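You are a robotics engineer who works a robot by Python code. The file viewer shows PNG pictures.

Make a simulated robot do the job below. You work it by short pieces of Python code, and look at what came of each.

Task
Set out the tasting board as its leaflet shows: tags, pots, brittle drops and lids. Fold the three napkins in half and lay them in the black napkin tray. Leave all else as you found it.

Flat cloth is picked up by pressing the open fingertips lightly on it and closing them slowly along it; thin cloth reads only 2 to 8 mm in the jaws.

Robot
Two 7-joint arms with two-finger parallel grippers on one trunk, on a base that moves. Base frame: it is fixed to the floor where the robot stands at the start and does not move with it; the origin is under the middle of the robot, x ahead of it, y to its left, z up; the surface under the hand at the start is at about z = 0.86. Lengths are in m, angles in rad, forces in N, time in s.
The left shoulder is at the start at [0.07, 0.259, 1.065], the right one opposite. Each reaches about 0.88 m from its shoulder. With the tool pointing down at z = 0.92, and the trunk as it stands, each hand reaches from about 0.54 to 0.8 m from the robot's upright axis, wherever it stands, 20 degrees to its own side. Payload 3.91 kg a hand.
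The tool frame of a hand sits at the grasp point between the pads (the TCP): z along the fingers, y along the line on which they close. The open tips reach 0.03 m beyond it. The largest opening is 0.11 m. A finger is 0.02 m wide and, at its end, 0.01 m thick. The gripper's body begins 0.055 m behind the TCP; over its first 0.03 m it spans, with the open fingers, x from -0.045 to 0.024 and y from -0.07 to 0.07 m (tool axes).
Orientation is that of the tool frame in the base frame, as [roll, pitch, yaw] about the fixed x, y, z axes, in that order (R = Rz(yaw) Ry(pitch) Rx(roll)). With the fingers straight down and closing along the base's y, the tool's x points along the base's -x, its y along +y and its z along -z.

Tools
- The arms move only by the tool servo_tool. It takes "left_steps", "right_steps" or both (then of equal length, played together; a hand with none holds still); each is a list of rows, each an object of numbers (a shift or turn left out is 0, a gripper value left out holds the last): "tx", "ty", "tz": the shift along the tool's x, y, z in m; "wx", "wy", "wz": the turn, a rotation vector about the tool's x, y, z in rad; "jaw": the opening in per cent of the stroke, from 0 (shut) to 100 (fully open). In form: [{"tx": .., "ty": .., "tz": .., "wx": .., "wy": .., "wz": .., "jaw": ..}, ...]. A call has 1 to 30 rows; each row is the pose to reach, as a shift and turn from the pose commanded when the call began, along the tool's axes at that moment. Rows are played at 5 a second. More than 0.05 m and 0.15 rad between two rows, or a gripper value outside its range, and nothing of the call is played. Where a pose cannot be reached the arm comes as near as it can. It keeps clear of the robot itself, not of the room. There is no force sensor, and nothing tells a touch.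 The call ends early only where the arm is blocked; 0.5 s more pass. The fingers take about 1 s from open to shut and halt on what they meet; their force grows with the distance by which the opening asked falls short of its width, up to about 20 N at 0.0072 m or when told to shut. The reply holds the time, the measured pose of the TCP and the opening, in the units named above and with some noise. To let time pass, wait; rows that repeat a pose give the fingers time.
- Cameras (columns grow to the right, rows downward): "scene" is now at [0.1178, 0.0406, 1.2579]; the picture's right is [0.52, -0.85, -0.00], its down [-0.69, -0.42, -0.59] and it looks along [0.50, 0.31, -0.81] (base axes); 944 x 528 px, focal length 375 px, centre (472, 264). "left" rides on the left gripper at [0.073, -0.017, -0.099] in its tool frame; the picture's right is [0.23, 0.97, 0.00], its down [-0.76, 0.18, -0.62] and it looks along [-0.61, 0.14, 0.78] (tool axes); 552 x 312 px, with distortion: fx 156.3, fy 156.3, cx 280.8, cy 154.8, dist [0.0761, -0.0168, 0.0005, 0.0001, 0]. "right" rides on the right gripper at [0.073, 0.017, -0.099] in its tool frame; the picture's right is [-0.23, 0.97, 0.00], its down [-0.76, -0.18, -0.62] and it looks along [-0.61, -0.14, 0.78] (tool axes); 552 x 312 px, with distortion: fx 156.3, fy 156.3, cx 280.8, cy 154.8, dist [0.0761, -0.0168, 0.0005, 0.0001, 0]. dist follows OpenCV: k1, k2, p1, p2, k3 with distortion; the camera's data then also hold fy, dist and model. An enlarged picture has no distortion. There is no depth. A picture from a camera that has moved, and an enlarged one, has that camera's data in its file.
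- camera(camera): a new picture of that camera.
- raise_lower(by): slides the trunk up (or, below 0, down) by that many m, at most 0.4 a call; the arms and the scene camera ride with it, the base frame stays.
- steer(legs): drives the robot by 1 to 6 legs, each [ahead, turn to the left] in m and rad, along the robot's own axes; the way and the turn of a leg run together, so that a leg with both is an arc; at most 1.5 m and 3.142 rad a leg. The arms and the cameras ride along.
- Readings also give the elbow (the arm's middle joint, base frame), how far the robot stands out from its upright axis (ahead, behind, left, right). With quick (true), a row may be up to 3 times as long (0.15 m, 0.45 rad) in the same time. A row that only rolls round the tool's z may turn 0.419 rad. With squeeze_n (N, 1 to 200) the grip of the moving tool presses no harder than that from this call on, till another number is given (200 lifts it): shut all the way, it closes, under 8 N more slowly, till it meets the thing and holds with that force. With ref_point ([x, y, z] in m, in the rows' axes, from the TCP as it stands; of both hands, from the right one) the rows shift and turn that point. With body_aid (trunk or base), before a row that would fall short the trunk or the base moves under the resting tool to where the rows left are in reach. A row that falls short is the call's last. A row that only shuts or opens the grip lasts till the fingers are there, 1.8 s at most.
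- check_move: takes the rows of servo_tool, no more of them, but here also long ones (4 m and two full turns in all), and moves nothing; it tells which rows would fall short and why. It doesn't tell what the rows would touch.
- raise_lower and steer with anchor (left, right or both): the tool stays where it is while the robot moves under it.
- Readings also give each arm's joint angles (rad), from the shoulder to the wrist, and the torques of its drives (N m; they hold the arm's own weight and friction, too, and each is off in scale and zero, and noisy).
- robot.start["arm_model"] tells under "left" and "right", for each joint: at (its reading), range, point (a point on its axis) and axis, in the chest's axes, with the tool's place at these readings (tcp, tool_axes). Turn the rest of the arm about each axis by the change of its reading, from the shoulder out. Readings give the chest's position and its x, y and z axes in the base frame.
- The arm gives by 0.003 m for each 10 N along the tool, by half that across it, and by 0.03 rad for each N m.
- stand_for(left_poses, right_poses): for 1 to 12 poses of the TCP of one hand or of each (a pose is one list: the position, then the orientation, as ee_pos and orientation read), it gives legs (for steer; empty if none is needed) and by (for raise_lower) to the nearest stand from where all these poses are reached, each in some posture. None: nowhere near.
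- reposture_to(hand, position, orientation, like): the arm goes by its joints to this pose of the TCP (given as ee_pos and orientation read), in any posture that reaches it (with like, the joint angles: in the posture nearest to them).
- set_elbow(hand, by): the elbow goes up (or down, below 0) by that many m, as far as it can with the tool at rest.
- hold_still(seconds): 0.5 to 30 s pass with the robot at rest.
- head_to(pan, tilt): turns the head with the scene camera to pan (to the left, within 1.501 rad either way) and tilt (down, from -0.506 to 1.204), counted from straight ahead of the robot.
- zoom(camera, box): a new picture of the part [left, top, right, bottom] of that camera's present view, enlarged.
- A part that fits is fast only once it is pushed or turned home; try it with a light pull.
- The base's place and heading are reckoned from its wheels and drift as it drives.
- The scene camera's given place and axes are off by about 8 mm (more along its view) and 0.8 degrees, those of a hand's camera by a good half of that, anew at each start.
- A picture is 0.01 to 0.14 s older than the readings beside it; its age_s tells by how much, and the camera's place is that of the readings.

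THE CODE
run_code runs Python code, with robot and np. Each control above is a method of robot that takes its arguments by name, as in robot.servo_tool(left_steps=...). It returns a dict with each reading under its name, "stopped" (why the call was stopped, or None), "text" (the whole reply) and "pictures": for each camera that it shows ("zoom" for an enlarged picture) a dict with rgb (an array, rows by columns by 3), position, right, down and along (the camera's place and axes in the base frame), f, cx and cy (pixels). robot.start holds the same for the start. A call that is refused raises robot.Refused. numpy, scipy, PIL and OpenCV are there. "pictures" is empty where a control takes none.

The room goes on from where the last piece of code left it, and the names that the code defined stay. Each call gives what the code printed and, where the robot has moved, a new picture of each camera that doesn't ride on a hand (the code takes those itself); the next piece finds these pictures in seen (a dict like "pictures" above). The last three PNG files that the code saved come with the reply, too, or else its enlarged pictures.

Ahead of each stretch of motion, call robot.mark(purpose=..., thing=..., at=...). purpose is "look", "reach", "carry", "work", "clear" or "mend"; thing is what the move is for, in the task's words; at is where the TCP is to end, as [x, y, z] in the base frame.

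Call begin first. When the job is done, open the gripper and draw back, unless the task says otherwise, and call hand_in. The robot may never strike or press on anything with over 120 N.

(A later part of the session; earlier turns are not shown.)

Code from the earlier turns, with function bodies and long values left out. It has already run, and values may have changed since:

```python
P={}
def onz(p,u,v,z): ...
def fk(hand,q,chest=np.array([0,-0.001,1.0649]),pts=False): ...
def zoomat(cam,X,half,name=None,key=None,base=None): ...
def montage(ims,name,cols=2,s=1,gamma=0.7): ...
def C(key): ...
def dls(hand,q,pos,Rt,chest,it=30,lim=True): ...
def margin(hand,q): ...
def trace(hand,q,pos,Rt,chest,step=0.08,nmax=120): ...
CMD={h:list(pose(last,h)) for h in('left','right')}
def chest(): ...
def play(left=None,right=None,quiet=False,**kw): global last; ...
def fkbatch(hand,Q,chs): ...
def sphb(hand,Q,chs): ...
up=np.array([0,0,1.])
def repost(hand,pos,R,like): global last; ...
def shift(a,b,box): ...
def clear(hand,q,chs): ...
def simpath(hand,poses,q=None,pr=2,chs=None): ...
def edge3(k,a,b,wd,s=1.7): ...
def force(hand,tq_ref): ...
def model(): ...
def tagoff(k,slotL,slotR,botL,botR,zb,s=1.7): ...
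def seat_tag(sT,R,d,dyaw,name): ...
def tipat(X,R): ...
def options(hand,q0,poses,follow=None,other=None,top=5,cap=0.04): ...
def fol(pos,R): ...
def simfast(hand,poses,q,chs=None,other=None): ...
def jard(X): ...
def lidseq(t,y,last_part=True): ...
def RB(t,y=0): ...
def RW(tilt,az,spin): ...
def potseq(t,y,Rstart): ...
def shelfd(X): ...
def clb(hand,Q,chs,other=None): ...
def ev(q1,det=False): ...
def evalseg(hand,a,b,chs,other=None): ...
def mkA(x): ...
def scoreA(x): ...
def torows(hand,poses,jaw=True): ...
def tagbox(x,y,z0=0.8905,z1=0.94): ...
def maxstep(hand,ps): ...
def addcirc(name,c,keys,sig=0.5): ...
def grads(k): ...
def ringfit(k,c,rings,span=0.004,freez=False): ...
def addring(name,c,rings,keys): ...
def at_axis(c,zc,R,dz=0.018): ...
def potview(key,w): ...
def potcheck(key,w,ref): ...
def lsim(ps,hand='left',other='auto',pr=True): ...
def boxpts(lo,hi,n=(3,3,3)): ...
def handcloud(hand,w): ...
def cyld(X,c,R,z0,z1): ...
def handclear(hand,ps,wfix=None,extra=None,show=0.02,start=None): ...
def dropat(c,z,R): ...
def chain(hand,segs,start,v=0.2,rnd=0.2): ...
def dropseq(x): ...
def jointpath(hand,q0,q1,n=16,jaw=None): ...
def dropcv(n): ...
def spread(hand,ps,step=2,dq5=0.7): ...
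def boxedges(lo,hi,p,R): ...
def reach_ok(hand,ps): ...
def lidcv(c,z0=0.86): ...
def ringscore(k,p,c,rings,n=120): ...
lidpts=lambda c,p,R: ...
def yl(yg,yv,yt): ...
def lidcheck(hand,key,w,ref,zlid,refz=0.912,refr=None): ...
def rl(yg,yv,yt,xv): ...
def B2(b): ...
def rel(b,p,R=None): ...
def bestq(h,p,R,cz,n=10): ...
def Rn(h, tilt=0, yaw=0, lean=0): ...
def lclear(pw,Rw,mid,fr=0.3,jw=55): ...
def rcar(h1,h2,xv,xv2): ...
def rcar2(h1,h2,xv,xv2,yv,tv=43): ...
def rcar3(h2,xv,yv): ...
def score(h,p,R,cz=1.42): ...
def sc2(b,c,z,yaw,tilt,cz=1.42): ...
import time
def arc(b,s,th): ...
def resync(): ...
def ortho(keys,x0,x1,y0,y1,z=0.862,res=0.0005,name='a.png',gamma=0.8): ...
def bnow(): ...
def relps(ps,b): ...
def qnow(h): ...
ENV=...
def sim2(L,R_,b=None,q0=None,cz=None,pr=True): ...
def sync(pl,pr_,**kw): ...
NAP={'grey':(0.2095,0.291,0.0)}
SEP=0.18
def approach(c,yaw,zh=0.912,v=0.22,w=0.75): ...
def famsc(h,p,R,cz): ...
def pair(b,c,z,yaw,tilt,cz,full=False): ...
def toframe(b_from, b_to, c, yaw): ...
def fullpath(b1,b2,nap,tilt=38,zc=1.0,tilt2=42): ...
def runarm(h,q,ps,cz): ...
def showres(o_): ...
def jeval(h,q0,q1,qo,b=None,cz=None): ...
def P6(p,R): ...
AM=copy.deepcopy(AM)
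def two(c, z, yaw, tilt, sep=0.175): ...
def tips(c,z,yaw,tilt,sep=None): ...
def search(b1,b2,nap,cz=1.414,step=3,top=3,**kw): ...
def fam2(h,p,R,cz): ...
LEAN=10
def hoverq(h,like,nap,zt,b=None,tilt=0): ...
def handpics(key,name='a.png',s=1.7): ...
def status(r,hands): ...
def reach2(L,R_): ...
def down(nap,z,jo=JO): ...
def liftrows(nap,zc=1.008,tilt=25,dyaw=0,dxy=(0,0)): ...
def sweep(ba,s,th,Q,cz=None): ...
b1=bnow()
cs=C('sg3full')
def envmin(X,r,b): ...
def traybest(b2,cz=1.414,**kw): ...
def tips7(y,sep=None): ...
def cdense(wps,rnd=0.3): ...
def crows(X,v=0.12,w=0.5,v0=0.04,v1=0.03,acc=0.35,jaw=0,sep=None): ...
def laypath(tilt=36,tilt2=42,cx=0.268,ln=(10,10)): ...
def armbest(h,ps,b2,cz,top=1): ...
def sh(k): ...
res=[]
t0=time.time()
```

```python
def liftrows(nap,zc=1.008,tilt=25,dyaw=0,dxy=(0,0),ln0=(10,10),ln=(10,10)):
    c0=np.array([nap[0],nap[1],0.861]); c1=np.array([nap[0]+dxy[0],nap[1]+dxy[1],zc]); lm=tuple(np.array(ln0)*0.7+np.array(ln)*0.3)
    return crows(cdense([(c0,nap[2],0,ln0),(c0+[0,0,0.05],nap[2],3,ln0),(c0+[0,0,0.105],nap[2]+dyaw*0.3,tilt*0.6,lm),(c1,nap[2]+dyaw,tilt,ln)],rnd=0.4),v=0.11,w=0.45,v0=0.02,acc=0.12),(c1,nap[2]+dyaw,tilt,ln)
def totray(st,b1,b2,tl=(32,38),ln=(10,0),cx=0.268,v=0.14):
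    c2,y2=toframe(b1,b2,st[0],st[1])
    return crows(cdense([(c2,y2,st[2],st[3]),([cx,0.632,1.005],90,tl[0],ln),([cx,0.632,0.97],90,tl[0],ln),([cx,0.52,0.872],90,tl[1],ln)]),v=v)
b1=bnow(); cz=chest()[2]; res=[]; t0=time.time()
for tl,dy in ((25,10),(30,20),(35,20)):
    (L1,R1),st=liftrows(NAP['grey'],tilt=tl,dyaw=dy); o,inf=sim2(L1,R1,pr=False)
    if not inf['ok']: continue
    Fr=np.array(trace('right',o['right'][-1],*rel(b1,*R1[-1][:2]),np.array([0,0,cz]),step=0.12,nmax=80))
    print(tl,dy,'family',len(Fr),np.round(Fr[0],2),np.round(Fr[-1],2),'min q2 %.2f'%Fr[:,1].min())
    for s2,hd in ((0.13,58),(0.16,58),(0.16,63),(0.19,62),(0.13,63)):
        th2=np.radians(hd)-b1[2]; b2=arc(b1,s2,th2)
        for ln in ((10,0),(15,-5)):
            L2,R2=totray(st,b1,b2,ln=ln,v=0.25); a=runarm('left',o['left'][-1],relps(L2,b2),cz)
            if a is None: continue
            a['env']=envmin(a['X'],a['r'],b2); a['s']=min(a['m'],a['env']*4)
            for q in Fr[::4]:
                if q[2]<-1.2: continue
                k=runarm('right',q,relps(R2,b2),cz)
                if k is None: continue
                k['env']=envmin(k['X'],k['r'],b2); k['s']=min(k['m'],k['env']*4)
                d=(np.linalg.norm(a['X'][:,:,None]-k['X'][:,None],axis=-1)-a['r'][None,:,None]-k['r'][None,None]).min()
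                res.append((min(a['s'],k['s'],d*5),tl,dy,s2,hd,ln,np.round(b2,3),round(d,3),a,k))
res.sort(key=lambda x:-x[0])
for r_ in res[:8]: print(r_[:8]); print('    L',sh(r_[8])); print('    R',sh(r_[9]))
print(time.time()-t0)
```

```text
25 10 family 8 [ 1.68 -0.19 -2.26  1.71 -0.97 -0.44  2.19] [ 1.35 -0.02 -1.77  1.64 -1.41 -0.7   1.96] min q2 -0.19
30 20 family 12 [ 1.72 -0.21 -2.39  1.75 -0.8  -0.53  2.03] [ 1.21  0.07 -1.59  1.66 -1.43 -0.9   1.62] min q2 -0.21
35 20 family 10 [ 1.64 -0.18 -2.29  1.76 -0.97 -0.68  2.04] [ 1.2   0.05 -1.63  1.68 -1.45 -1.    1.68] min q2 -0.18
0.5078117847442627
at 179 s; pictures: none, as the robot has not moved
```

```python
def liftrows(nap,zc=1.008,tilt=25,dyaw=0,dxy=(0,0),ln0=(10,10),ln=(10,10),v=0.13):
    c0=np.array([nap[0],nap[1],0.861]); c1=np.array([nap[0]+dxy[0],nap[1]+dxy[1],zc]); lm=tuple(np.array(ln0)*0.8+np.array(ln)*0.2)
    cm=c0+(c1-c0)*[0.1,0.1,0.9]
    return crows(cdense([(c0,nap[2],0,ln0),(c0+[0,0,0.05],nap[2],3,ln0),(cm,nap[2]+min(dyaw*0.3,12),min(tilt*0.6,15),lm),(c1,nap[2]+dyaw,tilt,ln)],rnd=0.4),v=v,w=0.55,v0=0.02,acc=0.12),(c1,nap[2]+dyaw,tilt,ln)
res=[]; t0=time.time()
for tl,dy,dxy in ((30,40,(0,0)),(30,50,(0,0.0)),(30,60,(0,0)),(30,50,(-0.02,0.03)),(30,60,(0,0.04)),(30,40,(0.02,-0.03))):
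  for ln in ((10,0),(12,-5)):
    (L1,R1),st=liftrows(NAP['grey'],tilt=tl,dyaw=dy,dxy=dxy,ln=ln); o,inf=sim2(L1,R1,pr=False)
    if not inf['ok']: print(tl,dy,dxy,'fail'); continue
    Fr=np.array(trace('right',o['right'][-1],*rel(b1,*R1[-1][:2]),np.array([0,0,cz]),step=0.12,nmax=80))
    X,r=sphb('right',Fr,np.array([0,0,cz]))[2:]
    print(tl,dy,dxy,ln,'m %.2f %.2f env %.3f'%(inf['left']['m'],inf['right']['m'],min(inf['left']['env'],inf['right']['env'])),'family',len(Fr),np.round(Fr[0],2),np.round(Fr[-1],2),'famenv %.3f'%envmin(X,r,b1))
```

```text
30 40 (0, 0) (10, 0) m 0.24 0.17 env 0.084 family 16 [ 1.74 -0.21 -2.44  1.64 -0.69 -0.41  1.64] [ 1.07  0.08 -1.31  1.51 -1.45 -0.99  1.01] famenv 0.093
30 40 (0, 0) (12, -5) m 0.32 0.14 env 0.084 family 11 [ 1.67 -0.2  -2.31  1.58 -0.91 -0.43  1.63] [ 1.23  0.01 -1.57  1.48 -1.43 -0.86  1.23] famenv 0.096
30 50 (0, 0.0) (10, 0) m 0.00 0.18 env 0.078 family 56 [ 1.78 -0.2  -2.54  1.62 -0.48 -0.36  1.43] [ 0.46 -0.2  -0.72  1.56  1.01 -1.52 -2.18] famenv 0.078
30 50 (0, 0.0) (12, -5) m 0.04 0.16 env 0.084 family 18 [ 1.72 -0.19 -2.41  1.58 -0.71 -0.4   1.43] [ 0.96  0.05 -1.1   1.44 -1.45 -1.11  0.65] famenv 0.084
30 60 (0, 0) (10, 0) m 0.00 0.19 env 0.062 family 37 [ 1.74 -0.11 -2.49  1.57 -0.41 -0.31  1.13] [ 0.44 -0.21 -0.29  1.54 -0.65 -1.5  -1.11] famenv 0.062
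30 60 (0, 0) (12, -5) m 0.00 0.17 env 0.066 family 50 [ 1.75 -0.19 -2.51  1.56 -0.5  -0.34  1.23] [ 0.45 -0.21 -0.65  1.54  0.69 -1.49 -2.09] famenv 0.066
30 50 (-0.02, 0.03) (10, 0) m 0.06 0.18 env 0.084 family 48 [ 1.7  -0.2  -2.39  1.54 -0.63 -0.36  1.38] [ 0.46 -0.2  -0.77  1.53  0.68 -1.51 -1.81] famenv 0.092
30 50 (-0.02, 0.03) (12, -5) m 0.14 0.14 env 0.084 family 50 [ 1.64 -0.21 -2.26  1.49 -0.84 -0.41  1.36] [ 0.55 -0.21 -0.95  1.44  1.06 -1.52 -1.99] famenv 0.099
30 60 (0, 0.04) (10, 0) m 0.00 0.19 env 0.062 family 34 [ 1.72 -0.2  -2.51  1.41 -0.41 -0.21  1.15] [ 0.54 -0.2  -0.41  1.39 -0.59 -1.42 -1.03] famenv 0.062
30 60 (0, 0.04) (12, -5) m 0.00 0.17 env 0.066 family 38 [ 1.67 -0.2  -2.38  1.39 -0.61 -0.28  1.12] [ 0.52 -0.2  -0.61  1.43  0.06 -1.45 -1.49] famenv 0.066
30 40 (0.02, -0.03) (10, 0) m 0.17 0.17 env 0.080 family 17 [ 1.78 -0.16 -2.53  1.72 -0.6  -0.44  1.63] [ 1.06  0.17 -1.29  1.59 -1.45 -0.97  0.99] famenv 0.080
30 40 (0.02, -0.03) (12, -5) m 0.24 0.14 env 0.083 family 13 [ 1.75 -0.19 -2.46  1.67 -0.77 -0.42  1.68] [ 1.23  0.1  -1.56  1.56 -1.43 -0.86  1.22] famenv 0.083
at 179 s; pictures: none, as the robot has not moved
```

```python
res=[]
for bx,by,hd in ((-0.17,0.05,54),(-0.12,0.05,60),(-0.15,0.1,57),(-0.2,0.1,50),(-0.24,0.1,50),(-0.2,0.1,56),(-0.2,0.05,56),(-0.17,0.1,48),(-0.17,0.05,62)):
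    for tl in ((22,28),(34,40)):
      for lr in (0,-10,-18):
        b2=(bx,by,np.radians(hd)); R2=laypath(*tl,ln=(10,lr))[1]; ks=[k for k in armbest('right',R2,b2,cz,top=99) if k['Q'][0][2]<-1.5]
        if ks: res.append((ks[0]['s'],bx,by,hd,tl,lr,ks[0]))
res.sort(key=lambda x:-x[0])
for r_ in res[:8]: print(r_[1:6],sh(r_[6]))
print('--- families after the turn')
b2=arc(b1,0.16,np.radians(60)-b1[2]); print(b2)
for c,yw,tl,lr in (((0.13,0.56),80,30,0),((0.16,0.60),90,32,0),((0.2,0.61),90,32,0),((0.2,0.61),90,32,-8),((0.16,0.60),90,32,-8),((0.16,0.6),90,32,10)):
    T=tips7([*c,1.008,yw,tl,10,lr])['right']; F=fam2('right',*rel(b2,*T),cz); X,r=sphb('right',F,np.array([0,0,cz]))[2:]
    print(c,yw,tl,lr,len(F)); 
    for i in range(0,len(F),7): print('    ',np.round(F[i],2),'env %.3f'%envmin(X[i:i+1],r,b2),'z %.2f'%fk('right',F[i],np.array([0,0,cz]),True)[2][3][2])
```

```text
(-0.24, 0.1, 50, (34, 40), -18) s 0.14 m 0.23 env 0.035 [ 1.43  0.06 -2.23  0.8  -0.49 -0.13  0.35][ 1.24  0.29 -2.34  1.08 -0.07 -0.41  0.26]
(-0.2, 0.1, 56, (22, 28), -18) s 0.14 m 0.27 env 0.035 [ 1.49  0.08 -2.2   0.88 -0.76 -0.11  0.41][ 1.31  0.33 -2.29  1.24 -0.4  -0.48  0.41]
(-0.17, 0.05, 62, (22, 28), -18) s 0.13 m 0.29 env 0.032 [ 1.47  0.08 -2.19  0.8  -0.79 -0.09  0.45][ 1.31  0.34 -2.27  1.22 -0.46 -0.5   0.5 ]
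(-0.15, 0.1, 57, (22, 28), -18) s 0.11 m 0.19 env 0.027 [ 1.53  0.06 -2.25  1.04 -0.78 -0.18  0.59][ 1.35  0.27 -2.37  1.36 -0.45 -0.58  0.58]
(-0.2, 0.1, 50, (22, 28), -18) s 0.10 m 0.10 env 0.027 [ 1.37 -0.1  -1.94  0.5  -0.85 -0.13  0.05][ 1.19  0.26 -2.    1.09 -0.49 -0.48  0.12]
(-0.2, 0.05, 56, (34, 40), -18) s 0.10 m 0.23 env 0.024 [ 1.43  0.06 -2.22  0.79 -0.54 -0.17  0.42][ 1.25  0.29 -2.34  1.12 -0.13 -0.5   0.37]
(-0.2, 0.1, 50, (22, 28), -10) s 0.09 m 0.10 env 0.024 [ 1.44 -0.11 -2.32  0.53 -0.66  0.27  0.33][ 1.3   0.23 -2.26  1.07 -0.36 -0.21  0.29]
(-0.12, 0.05, 60, (22, 28), -18) s 0.08 m 0.19 env 0.021 [ 1.47 -0.02 -2.18  0.82 -0.84 -0.13  0.52][ 1.31  0.22 -2.28  1.25 -0.54 -0.56  0.6 ]
--- families after the turn
(np.float64(-0.11169739333728287), np.float64(0.05415248669695965), np.float64(1.0471975511965976))
(0.13, 0.56) 80 30 0 54
     [ 1.76 -0.04 -2.51  1.68 -0.48 -0.41  1.31] env 0.149 z 1.46
     [ 1.48  0.2  -1.98  1.64 -0.87 -0.57  0.99] env 0.055 z 1.37
     [ 1.14  0.27 -1.4   1.59 -1.19 -0.81  0.7 ] env 0.001 z 1.26
     [ 0.82  0.16 -0.82  1.54 -1.45 -1.11  0.4 ] env 0.008 z 1.17
     [ 0.43 -0.14 -0.21  1.63 -0.95 -1.55 -0.73] env 0.086 z 1.09
     [ 0.37 -0.12 -0.35  1.69 -0.3  -1.56 -1.24] env 0.106 z 1.08
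     [ 0.38 -0.11 -0.51  1.69  0.35 -1.56 -1.74] env 0.124 z 1.08
     [ 0.43 -0.15 -0.62  1.63  1.   -1.55 -2.26] env 0.127 z 1.09
(0.16, 0.6) 90 32 0 38
     [ 1.7   0.03 -2.51  1.45 -0.33 -0.23  0.94] env 0.128 z 1.44
     [ 1.45  0.23 -1.95  1.42 -0.69 -0.38  0.57] env 0.044 z 1.36
     [ 1.15  0.28 -1.37  1.36 -0.96 -0.62  0.21] env -0.000 z 1.27
     [ 0.86  0.18 -0.79  1.32 -1.12 -0.93 -0.17] env 0.002 z 1.19
     [ 0.64 -0.02 -0.3   1.34 -1.05 -1.25 -0.68] env 0.046 z 1.13
     [ 0.52 -0.18 -0.13  1.43 -0.61 -1.41 -1.3 ] env 0.078 z 1.11
(0.2, 0.61) 90 32 0 39
     [ 1.69  0.08 -2.52  1.37 -0.29 -0.15  0.87] env 0.107 z 1.43
     [ 1.46  0.27 -1.96  1.33 -0.65 -0.29  0.48] env 0.036 z 1.36
     [ 1.17  0.31 -1.37  1.27 -0.92 -0.53  0.12] env -0.005 z 1.28
     [ 0.9   0.21 -0.78  1.23 -1.07 -0.85 -0.27] env -0.005 z 1.20
     [ 0.7   0.02 -0.28  1.24 -1.02 -1.18 -0.76] env 0.025 z 1.14
     [ 0.58 -0.16 -0.04  1.33 -0.61 -1.37 -1.37] env 0.058 z 1.12
(0.2, 0.61) 90 32 -8 43
     [ 1.7  -0.01 -2.55  1.38 -0.41 -0.25  0.99] env 0.138 z 1.44
     [ 1.47  0.2  -1.99  1.34 -0.74 -0.43  0.6 ] env 0.055 z 1.37
     [ 1.18  0.26 -1.41  1.29 -0.95 -0.7   0.21] env 0.007 z 1.28
     [ 0.89  0.19 -0.84  1.28 -1.02 -1.01 -0.23] env 0.001 z 1.20
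     [ 0.67  0.04 -0.44  1.33 -0.8  -1.27 -0.8 ] env 0.036 z 1.14
     [ 0.56 -0.08 -0.31  1.39 -0.29 -1.37 -1.41] env 0.069 z 1.11
     [ 0.52 -0.19 -0.29  1.39  0.29 -1.37 -2.01] env 0.106 z 1.11
(0.16, 0.6) 90 32 -8 45
     [ 1.71 -0.07 -2.53  1.46 -0.47 -0.32  1.08] env 0.160 z 1.44
     [ 1.47  0.15 -1.98  1.41 -0.8  -0.51  0.7 ] env 0.066 z 1.36
     [ 1.16  0.22 -1.4   1.37 -1.02 -0.78  0.32] env 0.015 z 1.27
     [ 0.86  0.15 -0.85  1.35 -1.09 -1.09 -0.12] env 0.011 z 1.18
     [ 0.64  0.01 -0.49  1.41 -0.82 -1.33 -0.71] env 0.054 z 1.13
     [ 0.52 -0.08 -0.42  1.47 -0.28 -1.41 -1.32] env 0.086 z 1.10
     [ 0.48 -0.17 -0.43  1.47  0.31 -1.4  -1.9 ] env 0.118 z 1.10
(0.16, 0.6) 90 32 10 35
     [ 1.69  0.1  -2.55  1.41 -0.12 -0.06  0.85] env 0.099 z 1.43
     [ 1.46  0.29 -2.    1.38 -0.53 -0.16  0.48] env 0.030 z 1.36
     [ 1.17  0.33 -1.41  1.32 -0.87 -0.36  0.14] env -0.010 z 1.28
     [ 0.91  0.23 -0.82  1.26 -1.13 -0.66 -0.19] env -0.009 z 1.20
     [ 0.72  0.02 -0.26  1.21 -1.26 -1.04 -0.56] env 0.021 z 1.15
at 179 s; pictures: none, as the robot has not moved
```

```python
res=[]; t0=time.time(); chs=np.array([0,0,cz]); lo,hi=np.array(AM['right']['range']).T
for tl in (28,36):
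 for dy in (50,58):
  for dxy in ((0,0),(0.03,0),(-0.02,0.03),(0.03,0.04),(0.0,0.06)):
   for ln in ((10,0),(10,-8),(18,-8)):
    (L1,R1),st=liftrows(NAP['grey'],tilt=tl,dyaw=dy,dxy=dxy,ln=ln,v=0.25); o,inf=sim2(L1,R1,pr=False)
    if not inf['ok']: continue
    Fr=np.array(trace('right',o['right'][-1],*rel(b1,*R1[-1][:2]),chs,step=0.12,nmax=80))
    i0=np.abs(Fr-o['right'][-1]).sum(1).argmin()
    if Fr[0,2]>Fr[-1,2]: Fr=Fr[::-1]; i0=len(Fr)-1-i0
    e=fkbatch('right',Fr,chs)[2][:,3,2]; cand=[i for i in range(i0,len(Fr)) if Fr[i,2]>-0.75 and Fr[i,5]<-1.0]
    if not cand: continue
    mm=np.minimum(Fr-lo,hi-Fr).min(1); X,r=sphb('right',Fr,chs)[2:]
    i1=cand[min(3,len(cand)-1)]; sw=mm[i0:i1+1].min(); ev=envmin(X[i0:i1+1],r,b1)
    res.append((min(sw,inf['left']['m'],inf['right']['m'],ev*4,inf['left']['env']*4,inf['right']['env']*4),tl,dy,dxy,ln,'Lm %.2f Rm %.2f sw %.2f env %.3f'%(inf['left']['m'],inf['right']['m'],sw,ev),np.round(o['left'][-1],2),np.round(Fr[i1],2),round(e[i1]-e[i0],3)))
res.sort(key=lambda x:-x[0])
for r_ in res[:12]: print(r_)
print(time.time()-t0)
```

```text
(np.float64(0.14850161990127742), 36, 50, (0.03, 0.04), (10, 0), 'Lm 0.15 Rm 0.19 sw 0.17 env 0.070', array([ 1.17,  0.55, -1.57,  1.91, -1.32, -1.03,  1.54]), array([ 0.59, -0.04, -0.65,  1.46, -0.54, -1.32, -0.7 ]), np.float64(-0.234))
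(np.float64(0.12782452319523047), 36, 58, (0.03, 0.04), (18, -8), 'Lm 0.23 Rm 0.17 sw 0.13 env 0.063', array([ 1.1 ,  0.59, -1.52,  1.98, -1.24, -1.11,  1.56]), array([ 0.58, -0.08, -0.72,  1.43, -0.13, -1.34, -1.14]), np.float64(-0.243))
(np.float64(0.11450298627745448), 28, 58, (0.03, 0), (18, -8), 'Lm 0.11 Rm 0.17 sw 0.14 env 0.052', array([ 1.17,  0.51, -1.55,  1.98, -1.35, -0.95,  1.77]), array([ 0.7 , -0.07, -0.56,  1.36, -1.14, -1.42, -0.32]), np.float64(-0.218))
(np.float64(0.10997292316303098), 28, 50, (0.03, 0.04), (10, 0), 'Lm 0.18 Rm 0.20 sw 0.11 env 0.059', array([ 1.21,  0.57, -1.55,  1.87, -1.29, -0.83,  1.49]), array([ 0.74, -0.1 , -0.57,  1.26, -1.07, -1.33, -0.25]), np.float64(-0.199))
(np.float64(0.10630299971041404), 36, 50, (0.0, 0.06), (10, 0), 'Lm 0.19 Rm 0.17 sw 0.11 env 0.086', array([ 1.16,  0.65, -1.57,  2.  , -1.27, -1.04,  1.5 ]), array([ 0.55, -0.1 , -0.72,  1.47, -0.24, -1.36, -0.92]), np.float64(-0.24))
(np.float64(0.09500293789980566), 28, 58, (0.03, 0.04), (18, -8), 'Lm 0.26 Rm 0.13 sw 0.10 env 0.052', array([ 1.15,  0.62, -1.51,  1.95, -1.2 , -0.91,  1.54]), array([ 0.73, -0.11, -0.64,  1.25, -0.81, -1.39, -0.56]), np.float64(-0.207))
(np.float64(0.09306836246101825), 28, 50, (0.03, 0.04), (10, -8), 'Lm 0.18 Rm 0.11 sw 0.09 env 0.065', array([ 1.21,  0.57, -1.55,  1.87, -1.29, -0.83,  1.49]), array([ 0.73, -0.12, -0.68,  1.27, -0.87, -1.46, -0.34]), np.float64(-0.205))
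(np.float64(0.093068290563365), 28, 50, (0.03, 0.04), (18, -8), 'Lm 0.35 Rm 0.11 sw 0.09 env 0.065', array([ 1.13,  0.69, -1.49,  1.92, -1.02, -0.81,  1.21]), array([ 0.73, -0.12, -0.68,  1.27, -0.87, -1.46, -0.34]), np.float64(-0.205))
(np.float64(0.06959663719431053), 28, 58, (-0.02, 0.03), (18, -8), 'Lm 0.16 Rm 0.12 sw 0.07 env 0.085', array([ 1.15,  0.67, -1.57,  2.12, -1.3 , -0.97,  1.73]), array([ 0.69, -0.14, -0.65,  1.36, -1.12, -1.47, -0.23]), np.float64(-0.215))
(np.float64(0.05794205926918106), 28, 50, (0.03, 0), (10, 0), 'Lm 0.06 Rm 0.19 sw 0.07 env 0.059', array([ 1.23,  0.46, -1.58,  1.9 , -1.41, -0.86,  1.69]), array([ 0.72, -0.04, -0.53,  1.36, -1.37, -1.33,  0.01]), np.float64(-0.204))
(np.float64(0.054555804741200725), 28, 50, (0.0, 0.06), (10, 0), 'Lm 0.20 Rm 0.14 sw 0.05 env 0.076', array([ 1.2 ,  0.67, -1.55,  1.95, -1.26, -0.83,  1.46]), array([ 0.7 , -0.16, -0.6 ,  1.28, -0.96, -1.39, -0.31]), np.float64(-0.204))
(np.float64(0.04726941659493791), 28, 58, (0.0, 0.06), (18, -8), 'Lm 0.31 Rm 0.06 sw 0.05 env 0.071', array([ 1.13,  0.72, -1.51,  2.03, -1.16, -0.91,  1.49]), array([ 0.71, -0.16, -0.7 ,  1.26, -0.7 , -1.42, -0.61]), np.float64(-0.209))
3.6109776496887207
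at 179 s; pictures: none, as the robot has not moved
```

```python
(L1,R1),st=liftrows(NAP['grey'],tilt=36,dyaw=50,dxy=(0.03,0.04),ln=(12,0)); o,inf=sim2(L1,R1)
qr=dls('right',np.array([0.59,-0.04,-0.65,1.46,-0.54,-1.32,-0.7]),*rel(b1,*R1[-1][:2]),chs,30)[0]; ql=o['left'][-1]
res=[]
for s2 in (0.10,0.13,0.16,0.19):
  for hd in (54,58,62,66):
    th2=np.radians(hd)-b1[2]; b2=arc(b1,s2,th2)
    for ln in ((12,0),(12,-6),(12,-10)):
        L2,R2=totray(st,b1,b2,tl=(36,40),ln=ln,v=0.25); o2,i2=sim2(L2,R2,b=b2,q0={'left':ql,'right':qr},pr=False)
        if not i2['ok']: continue
        sw=sweep(b1,s2,th2,{'left':ql,'right':qr})
        res.append((round(min(i2['left']['m'],i2['right']['m'],i2['left']['env']*4,i2['right']['env']*4,i2['apart']*5,min(sw.values())*4),3),s2,hd,ln,np.round(b2[:2],3),'Lm %.2f Rm %.2f env %.3f %.3f ap %.3f'%(i2['left']['m'],i2['right']['m'],i2['left']['env'],i2['right']['env'],i2['apart']),sw))
res.sort(key=lambda x:-x[0])
for r_ in res[:10]: print(r_)
print(reach2(L1,R1))
```

```text
left ok 17 m 0.24(j5) body 0.259 {} jump 0.17 [ 1.15  0.59 -1.55  1.93 -1.22 -1.03  1.43]
right ok 17 m 0.20(j5) body 0.238 {'shelf': 0.07} jump 0.11 [ 1.42  0.05 -1.94  1.42 -0.79 -0.61  0.88]
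   arms apart 0.103
(0.072, 0.1, 54, (12, -10), array([-0.15 ,  0.009]), 'Lm 0.17 Rm 0.13 env 0.018 0.023 ap 0.084', {'llcounter': 0.067, 'lrack': 0.06, 'lbowl': 0.018, 'rshelf': 0.07})
(0.067, 0.1, 58, (12, -10), array([-0.153,  0.012]), 'Lm 0.07 Rm 0.17 env 0.017 0.021 ap 0.084', {'llcounter': 0.067, 'lrack': 0.041, 'lbowl': 0.017, 'rshelf': 0.07})
(0.06, 0.13, 54, (12, -10), array([-0.128,  0.029]), 'Lm 0.17 Rm 0.17 env 0.026 0.015 ap 0.084', {'llcounter': 0.067, 'lrack': 0.056, 'lbowl': 0.026, 'rshelf': 0.069})
(0.055, 0.1, 54, (12, -6), array([-0.15 ,  0.009]), 'Lm 0.17 Rm 0.11 env 0.018 0.014 ap 0.093', {'llcounter': 0.067, 'lrack': 0.06, 'lbowl': 0.018, 'rshelf': 0.07})
(0.055, 0.1, 58, (12, -6), array([-0.153,  0.012]), 'Lm 0.07 Rm 0.17 env 0.017 0.014 ap 0.093', {'llcounter': 0.067, 'lrack': 0.041, 'lbowl': 0.017, 'rshelf': 0.07})
(0.042, 0.13, 58, (12, -10), array([-0.131,  0.032]), 'Lm 0.11 Rm 0.17 env 0.017 0.011 ap 0.084', {'llcounter': 0.067, 'lrack': 0.022, 'lbowl': 0.017, 'rshelf': 0.07})
(0.03, 0.13, 54, (12, -6), array([-0.128,  0.029]), 'Lm 0.17 Rm 0.17 env 0.026 0.008 ap 0.093', {'llcounter': 0.067, 'lrack': 0.056, 'lbowl': 0.026, 'rshelf': 0.069})
(0.026, 0.16, 54, (12, -10), array([-0.106,  0.049]), 'Lm 0.09 Rm 0.17 env 0.043 0.007 ap 0.084', {'llcounter': 0.072, 'lrack': 0.065, 'lbowl': 0.043, 'rshelf': 0.066})
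(np.float64(0.023), 0.13, 62, (12, -10), array([-0.135,  0.035]), 'Lm 0.02 Rm 0.17 env 0.010 0.009 ap 0.084', {'llcounter': 0.067, 'lrack': 0.012, 'lbowl': 0.017, 'rshelf': 0.07})
(0.018, 0.13, 58, (12, -6), array([-0.131,  0.032]), 'Lm 0.11 Rm 0.17 env 0.017 0.004 ap 0.093', {'llcounter': 0.067, 'lrack': 0.022, 'lbowl': 0.017, 'rshelf': 0.07})
True
at 179 s; pictures: scene
```

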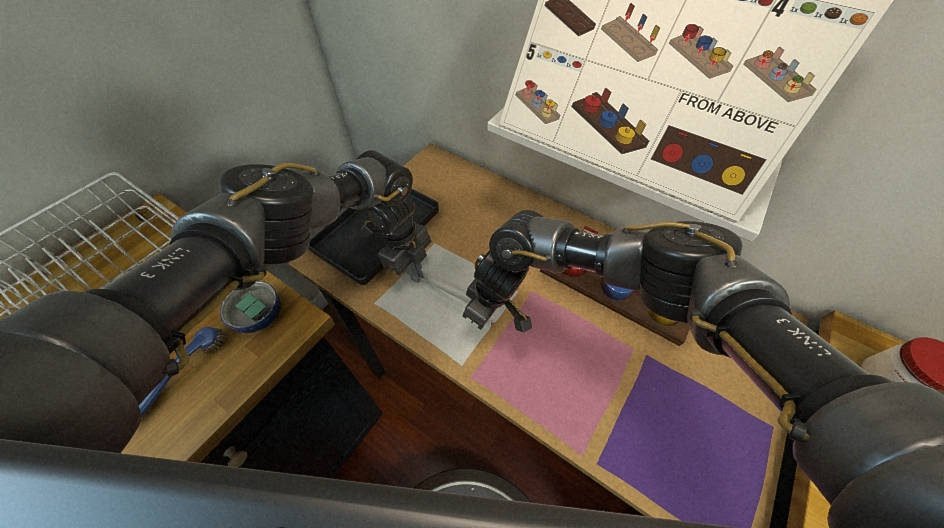

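```python
def sphb(hand,Q,chs,half=0.012):
    pos,Rt,pts=fkbatch(hand,Q,chs); X=[];r=[]
    for a,b,r0,r1,n in((1,3,0.065,0.06,5),(3,4,0.06,0.057,5),(4,5,0.057,0.05,2),(5,6,0.05,0.043,2)):
        for t in np.linspace(0,1,n+1)[1:]: X.append(pts[:,a]+(pts[:,b]-pts[:,a])*t); r.append(r0+(r1-r0)*t)
    loc=[([x,y,z],0.014) for x in(-0.035,0.014) for y in(-0.06,0.06) for z in(-0.065,-0.115)]+[([0.078,-0.017 if hand=='left' else 0.017,-0.106],0.026)]+[([0,s*half,z],0.012) for s in(-1,1) for z in(0.022,-0.02)]
    for l,rr in loc: X.append(pos+Rt@np.array(l)); r.append(rr)
    return pos,Rt,np.stack(X,1),np.array(r)
def clothpts(c,yaw):
    u=np.array([-np.sin(np.radians(yaw)),np.cos(np.radians(yaw)),0]); n=np.array([u[1],-u[0],0])
    return np.array([np.array(c)+u*a+n*b-0.115*up for a in(-0.125,0,0.125) for b in(-0.02,0.02)])
def lowposture(h,q,p,R,chs,q3t):
    F=np.array(trace(h,q,p,R,chs,step=0.15,nmax=45)); i0=np.abs(F-q).sum(1).argmin()
    if F[0,2]>F[-1,2]: F=F[::-1]; i0=len(F)-1-i0
    e=fkbatch(h,F,chs)[2][:,3,2]; seg=range(i0,len(F)); il=i0+int(e[i0:].argmin())
    i1=int(round(i0+(il-i0)*q3t)); return F[i0:i1+1],e[i1]-e[i0]
def evalall(x,nap,b1,q0,ln0,pr=False,swing=True):
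    tl,dy,dx,dyy,lnL,lnR,zc,fr,s2,hd,lL2,lR2,tl2=x
    (L1,R1),st=liftrows(nap,zc=zc,tilt=tl,dyaw=dy,dxy=(dx,dyy),ln0=ln0,ln=(lnL,lnR),v=0.4)
    a=runarm('left',q0['left'],relps(L1,b1),cz); k=runarm('right',q0['right'],relps(R1,b1),cz)
    if a is None or k is None: return -1
    S={'Lm1':a['m'],'Rm1':k['m'],'env1':4*min(envmin(a['X'],a['r'],b1),envmin(k['X'],k['r'],b1))}
    qr=k['Q'][-1]; de=0
    if swing:
        F,de=lowposture('right',qr,*rel(b1,*R1[-1][:2]),chs,fr); qr=F[-1]; X,r=sphb('right',F,chs)[2:]
        S['swm']=np.minimum(F-lo,hi-F).min(); S['swenv']=4*envmin(X,r,b1)
    th2=np.radians(hd)-b1[2]; b2=arc(b1,s2,th2); ql=a['Q'][-1]
    Xl,rl_=sphb('left',ql[None],chs)[2:]; Xr,rr_=sphb('right',qr[None],chs)[2:]; cp=np.array([rel(b1,p) for p in clothpts(st[0],st[1])])
    bs=[arc(b1,s2*f,th2*f) for f in (0.25,0.5,0.75,1)]
    S['sweep']=4*min(min(envmin(Xl,rl_,b),envmin(Xr,rr_,b)) for b in bs); S['cloth']=6*min(envmin(cp[None],np.zeros(len(cp)),b) for b in bs)
    S['base']=4*(0.46-0.28-b2[1])
    L2,R2=totray(st,b1,b2,tl=(tl2,tl2+5),ln=(lL2,lR2),v=0.4)
    a2=runarm('left',ql,relps(L2,b2),cz); k2=runarm('right',qr,relps(R2,b2),cz)
    if a2 is None or k2 is None: return -0.5+min(S.values())*0.1
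    S.update(Lm2=a2['m'],Rm2=k2['m'],Lenv2=4*envmin(a2['X'],a2['r'],b2),Renv2=4*envmin(k2['X'],k2['r'],b2))
    S['apart']=4*(np.linalg.norm(a2['X'][::2,:,None]-k2['X'][::2,None],axis=-1)-a2['r'][None,:,None]-k2['r'][None,None]).min()
    v=np.array(list(S.values())); sc=-np.log(np.exp(-v*40).sum())/40-0.0015*(abs(lR2-ln0[1])+abs(lL2-ln0[0]))
    if pr: print({k_:round(float(v_),2) for k_,v_ in S.items()},'elbow drop %.3f'%de,np.round(b2,3)); print('  ',np.round(ql,2),np.round(qr,2),'->',np.round(a2['Q'][-1],2),np.round(k2['Q'][-1],2))
    return sc
def optimize(f,x0,sig,lo_,hi_,T=100,seed=0):
    rng=np.random.default_rng(seed); x=np.array(x0,float); fx=f(x); t0=time.time(); n=0; sig=np.array(sig,float)
    while time.time()-t0<T:
        sc=1-0.75*(time.time()-t0)/T; y=np.clip(x+sig*sc*rng.normal(size=len(x))*(rng.random(len(x))<0.4),lo_,hi_); fy=f(y); n+=1
        if fy>fx: x,fx=y,fy
    print('evals',n,'score %.3f'%fx); return x
Q0={h:qnow(h) for h in('left','right')}
x0=[36,50,0.04,0.03,12,0,1.015,0.9,0.11,55,12,-8,35]; sig=[4,5,0.02,0.02,3,3,0.01,0.08,0.02,3,3,3,4]
LO=[20,20,-0.1,-0.1,0,-12,1.008,0.5,0,40,0,-12,26]; HI=[45,70,0.15,0.15,20,12,1.06,1,0.25,75,20,12,42]
xg=optimize(lambda x:evalall(x,NAP['grey'],b1,Q0,(10,10)),x0,sig,LO,HI,T=45)
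print(np.round(xg,3)); evalall(xg,NAP['grey'],b1,Q0,(10,10),True)
```

```text
evals 578 score 0.101
[ 45.     34.084   0.096  -0.014  20.      1.504   1.008   0.816   0.143  57.953  12.292 -12.     41.165]
{'Lm1': 0.35, 'Rm1': 0.18, 'env1': 0.24, 'swm': 0.3, 'swenv': 0.24, 'sweep': 0.23, 'cloth': 0.25, 'base': 0.56, 'Lm2': 0.18, 'Rm2': 0.18, 'Lenv2': 0.19, 'Renv2': 0.17, 'apart': 0.31} elbow drop -0.260 [-0.122  0.041  1.011]
   [ 1.02  0.63 -1.53  1.8  -0.36 -0.85  0.37] [ 0.46  0.09 -0.8   1.64  0.37 -1.27 -1.21] -> [ 0.87 -0.03 -1.73  1.18 -0.48 -1.37  1.  ] [ 0.31  0.12 -0.37  1.28 -0.15 -0.69 -1.47]
at 179 s; pictures: none, as the robot has not moved
```

```python
xg=np.array([44,35,0.094,-0.012,13,2,1.01,0.82,0.143,58,12,-11,40]); print(evalall(xg,NAP['grey'],b1,Q0,(10,10),True))
(L1,R1),st=liftrows(NAP['grey'],zc=xg[6],tilt=xg[0],dyaw=xg[1],dxy=xg[2:4],ln0=(10,10),ln=tuple(xg[4:6]),v=0.13)
o,inf=sim2(L1,R1); assert inf['ok'] and reach2(L1,R1) and min(inf['left']['m'],inf['right']['m'])>0.1
robot.mark(purpose='work',thing='grey napkin (fold by lifting its midline)',at=[float(v) for v in L1[-1][0]])
play(left=L1,right=R1)
handpics('g4')
zoomat('scene',st[0]-0.05*up,130,'b.png','sg4')
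```

```text
{'Lm1': 0.35, 'Rm1': 0.18, 'env1': 0.23, 'swm': 0.3, 'swenv': 0.23, 'sweep': 0.24, 'cloth': 0.22, 'base': 0.56, 'Lm2': 0.16, 'Rm2': 0.2, 'Lenv2': 0.2, 'Renv2': 0.13, 'apart': 0.33} elbow drop -0.259 [-0.122  0.041  1.012]
   [ 1.09  0.56 -1.57  1.8  -0.59 -1.    0.64] [ 0.47  0.09 -0.76  1.64  0.22 -1.28 -1.1 ] -> [ 0.89 -0.05 -1.73  1.16 -0.63 -1.33  1.14] [ 0.34  0.15 -0.41  1.27 -0.19 -0.71 -1.41]
0.08648277139280036
left ok 16 m 0.35(j5) body 0.268 {} jump 0.16 [ 1.09  0.56 -1.57  1.8  -0.59 -1.    0.64]
right ok 16 m 0.19(j5) body 0.238 {'shelf': 0.058, 'board': 0.08} jump 0.09 [ 1.42  0.19 -2.    1.6  -0.77 -0.87  1.09]
   arms apart 0.108
t 182.2 stopped None chest [-0.2236, -0.0557, 1.415]
  left [0.2322 0.3467 1.0303] err [-0.  -0.3 -0.7] [-0.005  0.002 -0.004] w 0.0019 q [ 1.1   0.56 -1.58  1.8  -0.59 -0.99  0.65] elb [-0.107, 0.503, 1.262]
  right [0.3394 0.1924 1.0313] err [ 0.7  0.1 -0.3] [-0.003  0.001  0.004] w 0.0019 q [ 1.44  0.18 -2.04  1.6  -0.75 -0.85  1.13] elb [0.308, -0.106, 1.354]
at 183 s; pictures: scene, a.png, b.png
```

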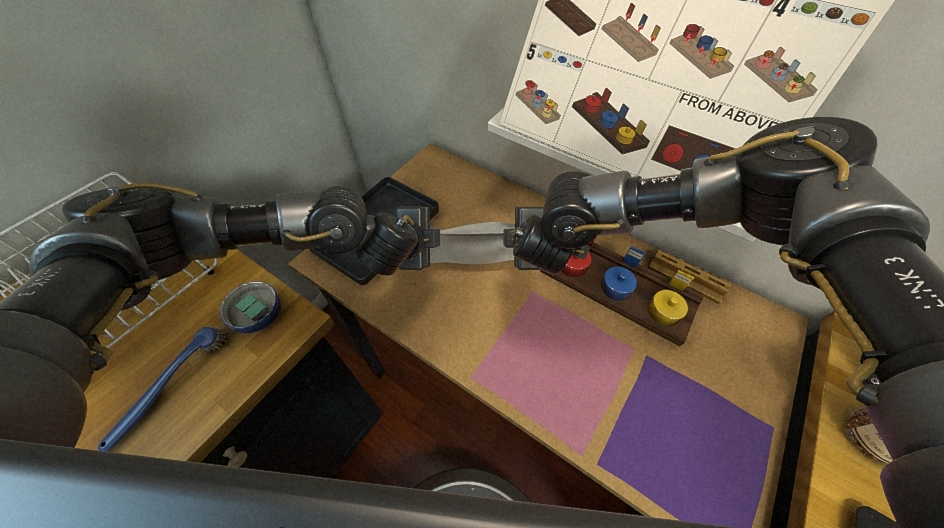

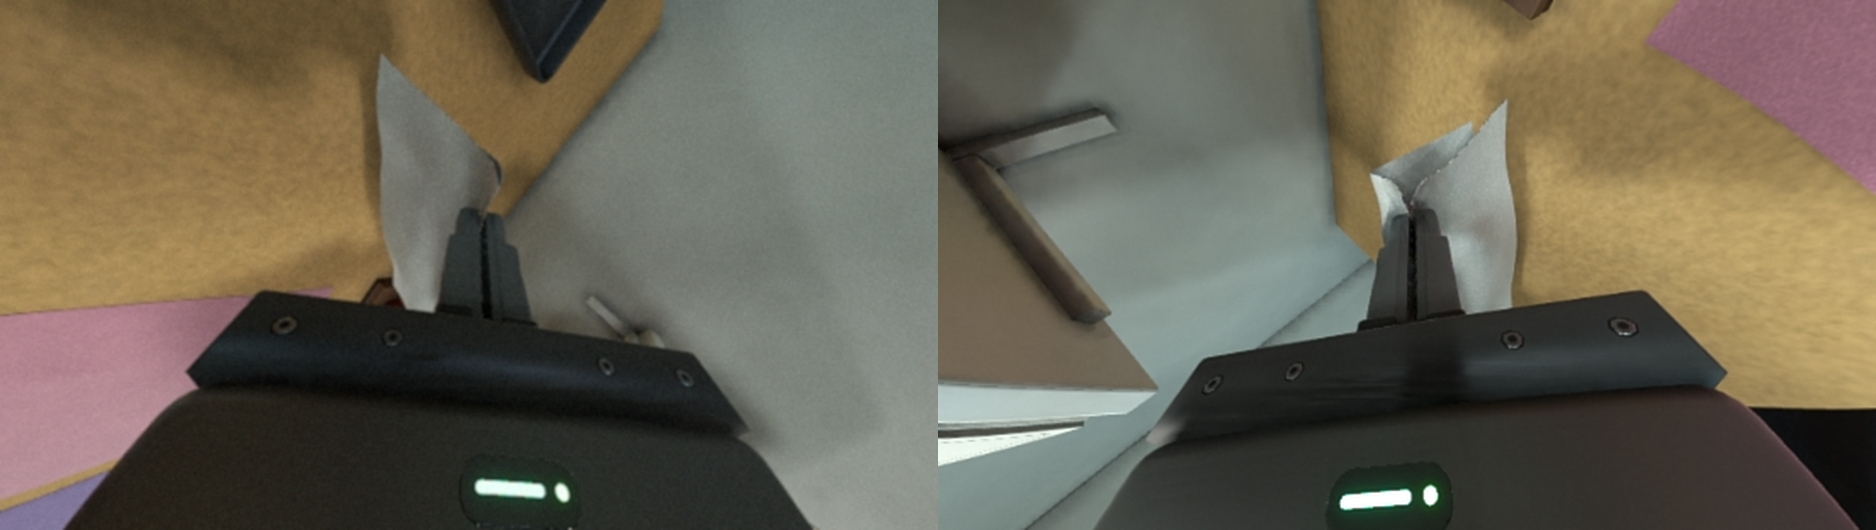

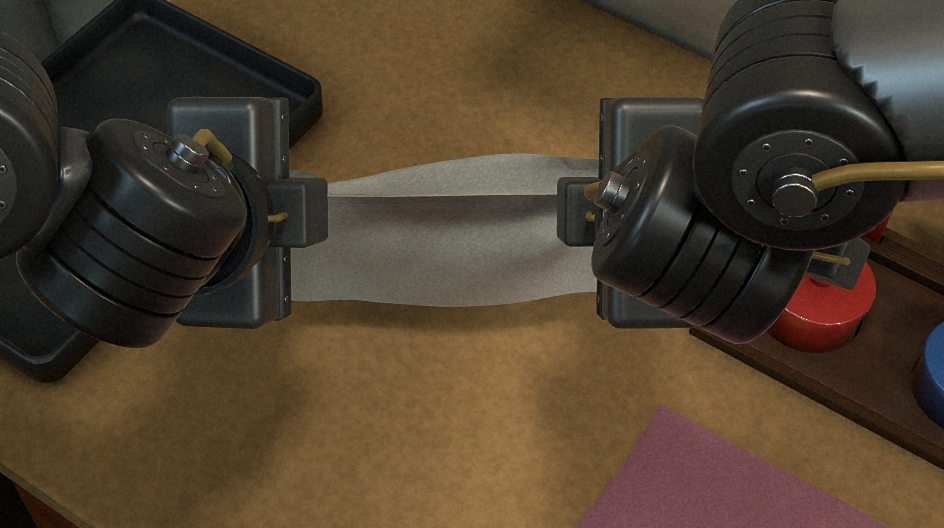

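```python
robot.mark(purpose='carry',thing='grey napkin',at=[0.36,0.5,0.895])
r=robot.set_elbow(hand='right',by=-0.26); last=r; status(r,['left','right']); print([l for l in r['text'].split('\n') if not l.startswith(('time_s','left_','right_','trunk','robot x','stands','chest','head'))])
ims=[]
for h in('left','right'):
    zoomat(h,CMD[h][0]+CMD[h][1][:,2]*0.03-0.04*up,120,key=h[0].upper()+'g5'); ims.append(P[h[0].upper()+'g5']['rgb'])
montage(ims,'a.png',s=1.7,gamma=0.9)
```

```text
t 185.2 stopped None chest [-0.2243, -0.0552, 1.4147]
  left [0.2319 0.3474 1.0307] err [-0.3  0.4 -0.3] [-0.005  0.002 -0.002] w 0.0019 q [ 1.1   0.56 -1.58  1.8  -0.6  -0.99  0.65] elb [-0.107, 0.503, 1.262]
  right [0.3382 0.1926 1.0313] err [-0.5  0.3 -0.3] [-0.004  0.004  0.002] w 0.0019 q [ 0.52  0.15 -0.8   1.65 -0.01 -1.3  -0.84] elb [0.158, -0.181, 1.097]
[]
at 186 s; pictures: scene, a.png
```

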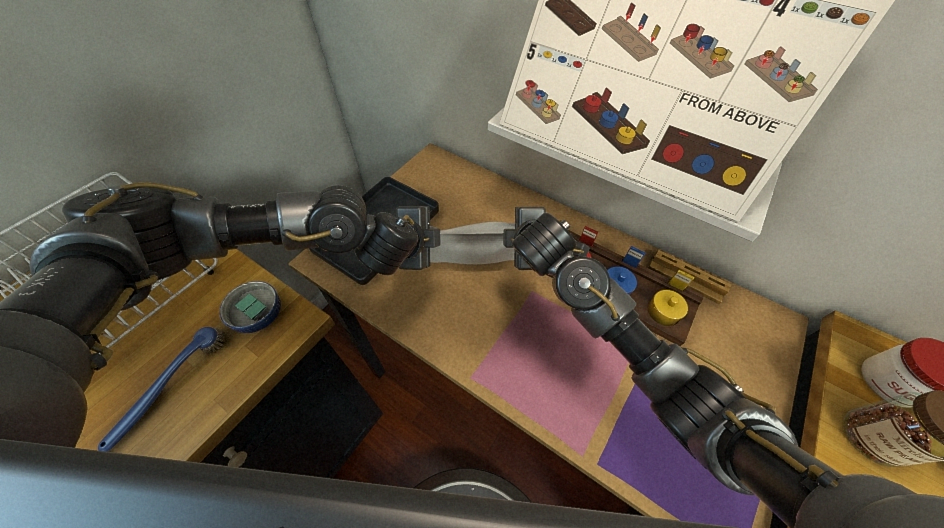

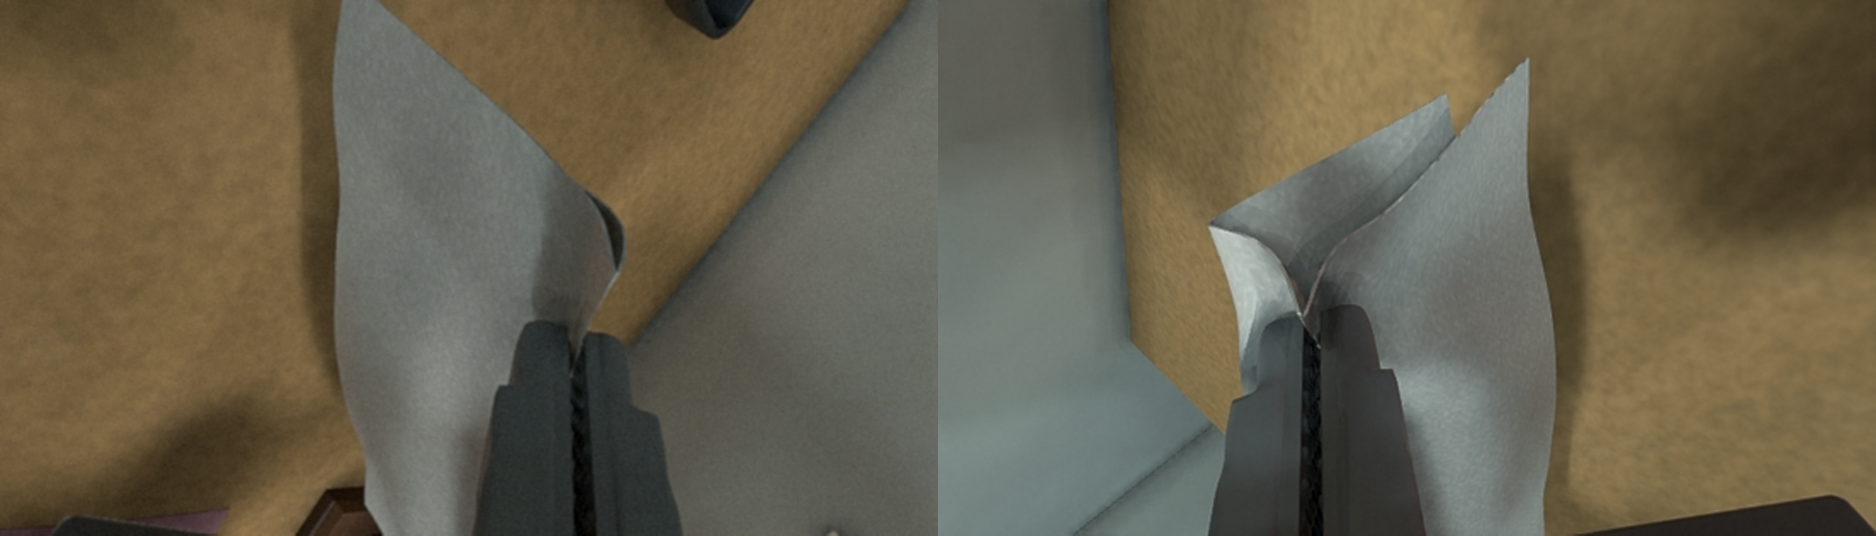

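```python
def evaltray(x,st,b1,q0,pr=False,ln0=None,cx=0.268):
    s2,hd,lL2,lR2,tl2,s0=x; ln0=st[3] if ln0 is None else ln0
    ba=arc(b1,s0,0); th2=np.radians(hd)-b1[2]; b2=arc(ba,s2,th2); ql,qr=q0['left'],q0['right']; S={}
    Xl,rl_=sphb('left',ql[None],chs)[2:]; Xr,rr_=sphb('right',qr[None],chs)[2:]; cp=np.array([rel(b1,p) for p in clothpts(st[0],st[1])])
    bs=[ba]+[arc(ba,s2*f,th2*f) for f in (0.25,0.5,0.75,1)]
    S['sweep']=4*min(min(envmin(Xl,rl_,b),envmin(Xr,rr_,b)) for b in bs); S['cloth']=6*min(envmin(cp[None],np.zeros(len(cp)),b) for b in bs)
    S['base']=4*(0.46-0.28-b2[1])
    L2,R2=totray(st,b1,b2,tl=(tl2,tl2+5),ln=(lL2,lR2),v=0.4,cx=cx)
    a2=runarm('left',ql,relps(L2,b2),cz); k2=runarm('right',qr,relps(R2,b2),cz)
    if a2 is None or k2 is None: return -0.5+min(S.values())*0.1
    S.update(Lm2=a2['m'],Rm2=k2['m'],Lenv2=4*envmin(a2['X'],a2['r'],b2),Renv2=4*envmin(k2['X'],k2['r'],b2))
    S['apart']=4*(np.linalg.norm(a2['X'][::2,:,None]-k2['X'][::2,None],axis=-1)-a2['r'][None,:,None]-k2['r'][None,None]).min()
    v=np.array(list(S.values())); sc=-np.log(np.exp(-v*40).sum())/40-0.002*(abs(lR2-ln0[1])+abs(lL2-ln0[0]))
    if pr: print({k_:round(float(v_),2) for k_,v_ in S.items()},np.round(b2,3)); print('  ',np.round(a2['Q'][-1],2),np.round(k2['Q'][-1],2))
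    return sc
Q0={h:qnow(h) for h in('left','right')}; b1=bnow()
xt=optimize(lambda x:evaltray(x,st,b1,Q0),[0.143,58,12,-11,40,0],[0.02,3,3,3,4,0],[0,40,0,-12,28,0],[0.25,75,20,12,42,0],T=20)
print(np.round(xt,3)); evaltray(xt,st,b1,Q0,True)
Qb=dict(Q0); Qb['right']=dls('right',np.array([0.44,0.04,-0.75,1.6,0.5,-1.27,-1.35]),*rel(b1,*CMD['right']),chs,30)[0]; print(np.round(Qb['right'],2),fk('right',Qb['right'],chs,True)[2][3])
evaltray(xt,st,b1,Qb,True)
```

```text
evals 756 score 0.098
[  0.094  54.729  12.965 -12.     40.894   0.   ]
{'sweep': 0.23, 'cloth': 0.2, 'base': 0.69, 'Lm2': 0.18, 'Rm2': 0.16, 'Lenv2': 0.18, 'Renv2': 0.15, 'apart': 0.32} [-0.155  0.007  0.955]
   [ 0.92 -0.03 -1.73  1.05 -0.5  -1.24  1.03] [ 0.57  0.16 -0.66  0.98 -0.2  -0.55 -1.21]
[ 0.42  0.02 -0.7   1.63  0.42 -1.26 -1.38] [ 0.2458 -0.2461  1.079 ]
{'sweep': 0.23, 'cloth': 0.2, 'base': 0.69, 'Lm2': 0.18, 'Rm2': 0.07, 'Lenv2': 0.18, 'Renv2': 0.21, 'apart': 0.3} [-0.155  0.007  0.955]
   [ 0.92 -0.03 -1.73  1.05 -0.5  -1.24  1.03] [ 0.48 -0.   -0.27  0.98 -0.18 -0.61 -1.64]
at 186 s; pictures: none, as the robot has not moved
```

```python
def drive(legs):
    global last
    ba=bnow(); za=chest()[2]; R_={h:rel(ba,*CMD[h]) for h in CMD}
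    r=robot.steer(legs=[[float(a),float(b)] for a,b in legs]); last=r; bb=bnow(); t,Rb=B2(bb)
    for h in CMD: CMD[h]=[Rb@R_[h][0]+t+[0,0,chest()[2]-za],Rb@R_[h][1]]
    status(r,['left','right']); print(r['robot x, y, heading'],np.round(bb,4),[l for l in r['text'].split('\n') if not l.startswith(('time_s','left_','right_','trunk','robot x','stands','chest','head'))])
    return ba,bb
ba,bb=drive([(0.105,np.radians(55)-b1[2])])
c2,y2=toframe(ba,bb,st[0],st[1]); st2=(c2,y2,st[2],st[3]); print(st2)
T=tips7([*c2,y2,st[2],*st[3]]); print([np.round(T[h][0]-CMD[h][0],4) for h in T])
handpics('g6')
zoomat('scene',[0.27,0.565,0.88],130,'b.png','sg6')
```

```text
t 188.1 stopped None chest [-0.1462, 0.0123, 1.4147]
  left [0.0829 0.5762 1.0309] err [-0.6  0.5 -0.1] [-0.001 -0.001 -0.004] w 0.0019 q [ 1.1   0.56 -1.58  1.8  -0.59 -0.99  0.65] elb [-0.291, 0.565, 1.262]
  right [0.247  0.4849 1.0315] err [-0.7  0.3 -0.1] [-0.     0.001  0.004] w 0.0019 q [ 0.52  0.15 -0.81  1.65 -0.01 -1.29 -0.83] elb [0.252, 0.07, 1.097]
[-0.1475, 0.0097, 0.961] [-0.1462  0.0123  0.9622] []
(array([0.1781, 0.5468, 1.01  ]), np.float64(61.13677550666425), np.float64(44.0), (np.float64(13.0), np.float64(2.0)))
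[array([0., 0., 0.]), array([0., 0., 0.])]
at 190 s; pictures: scene, a.png, b.png
```

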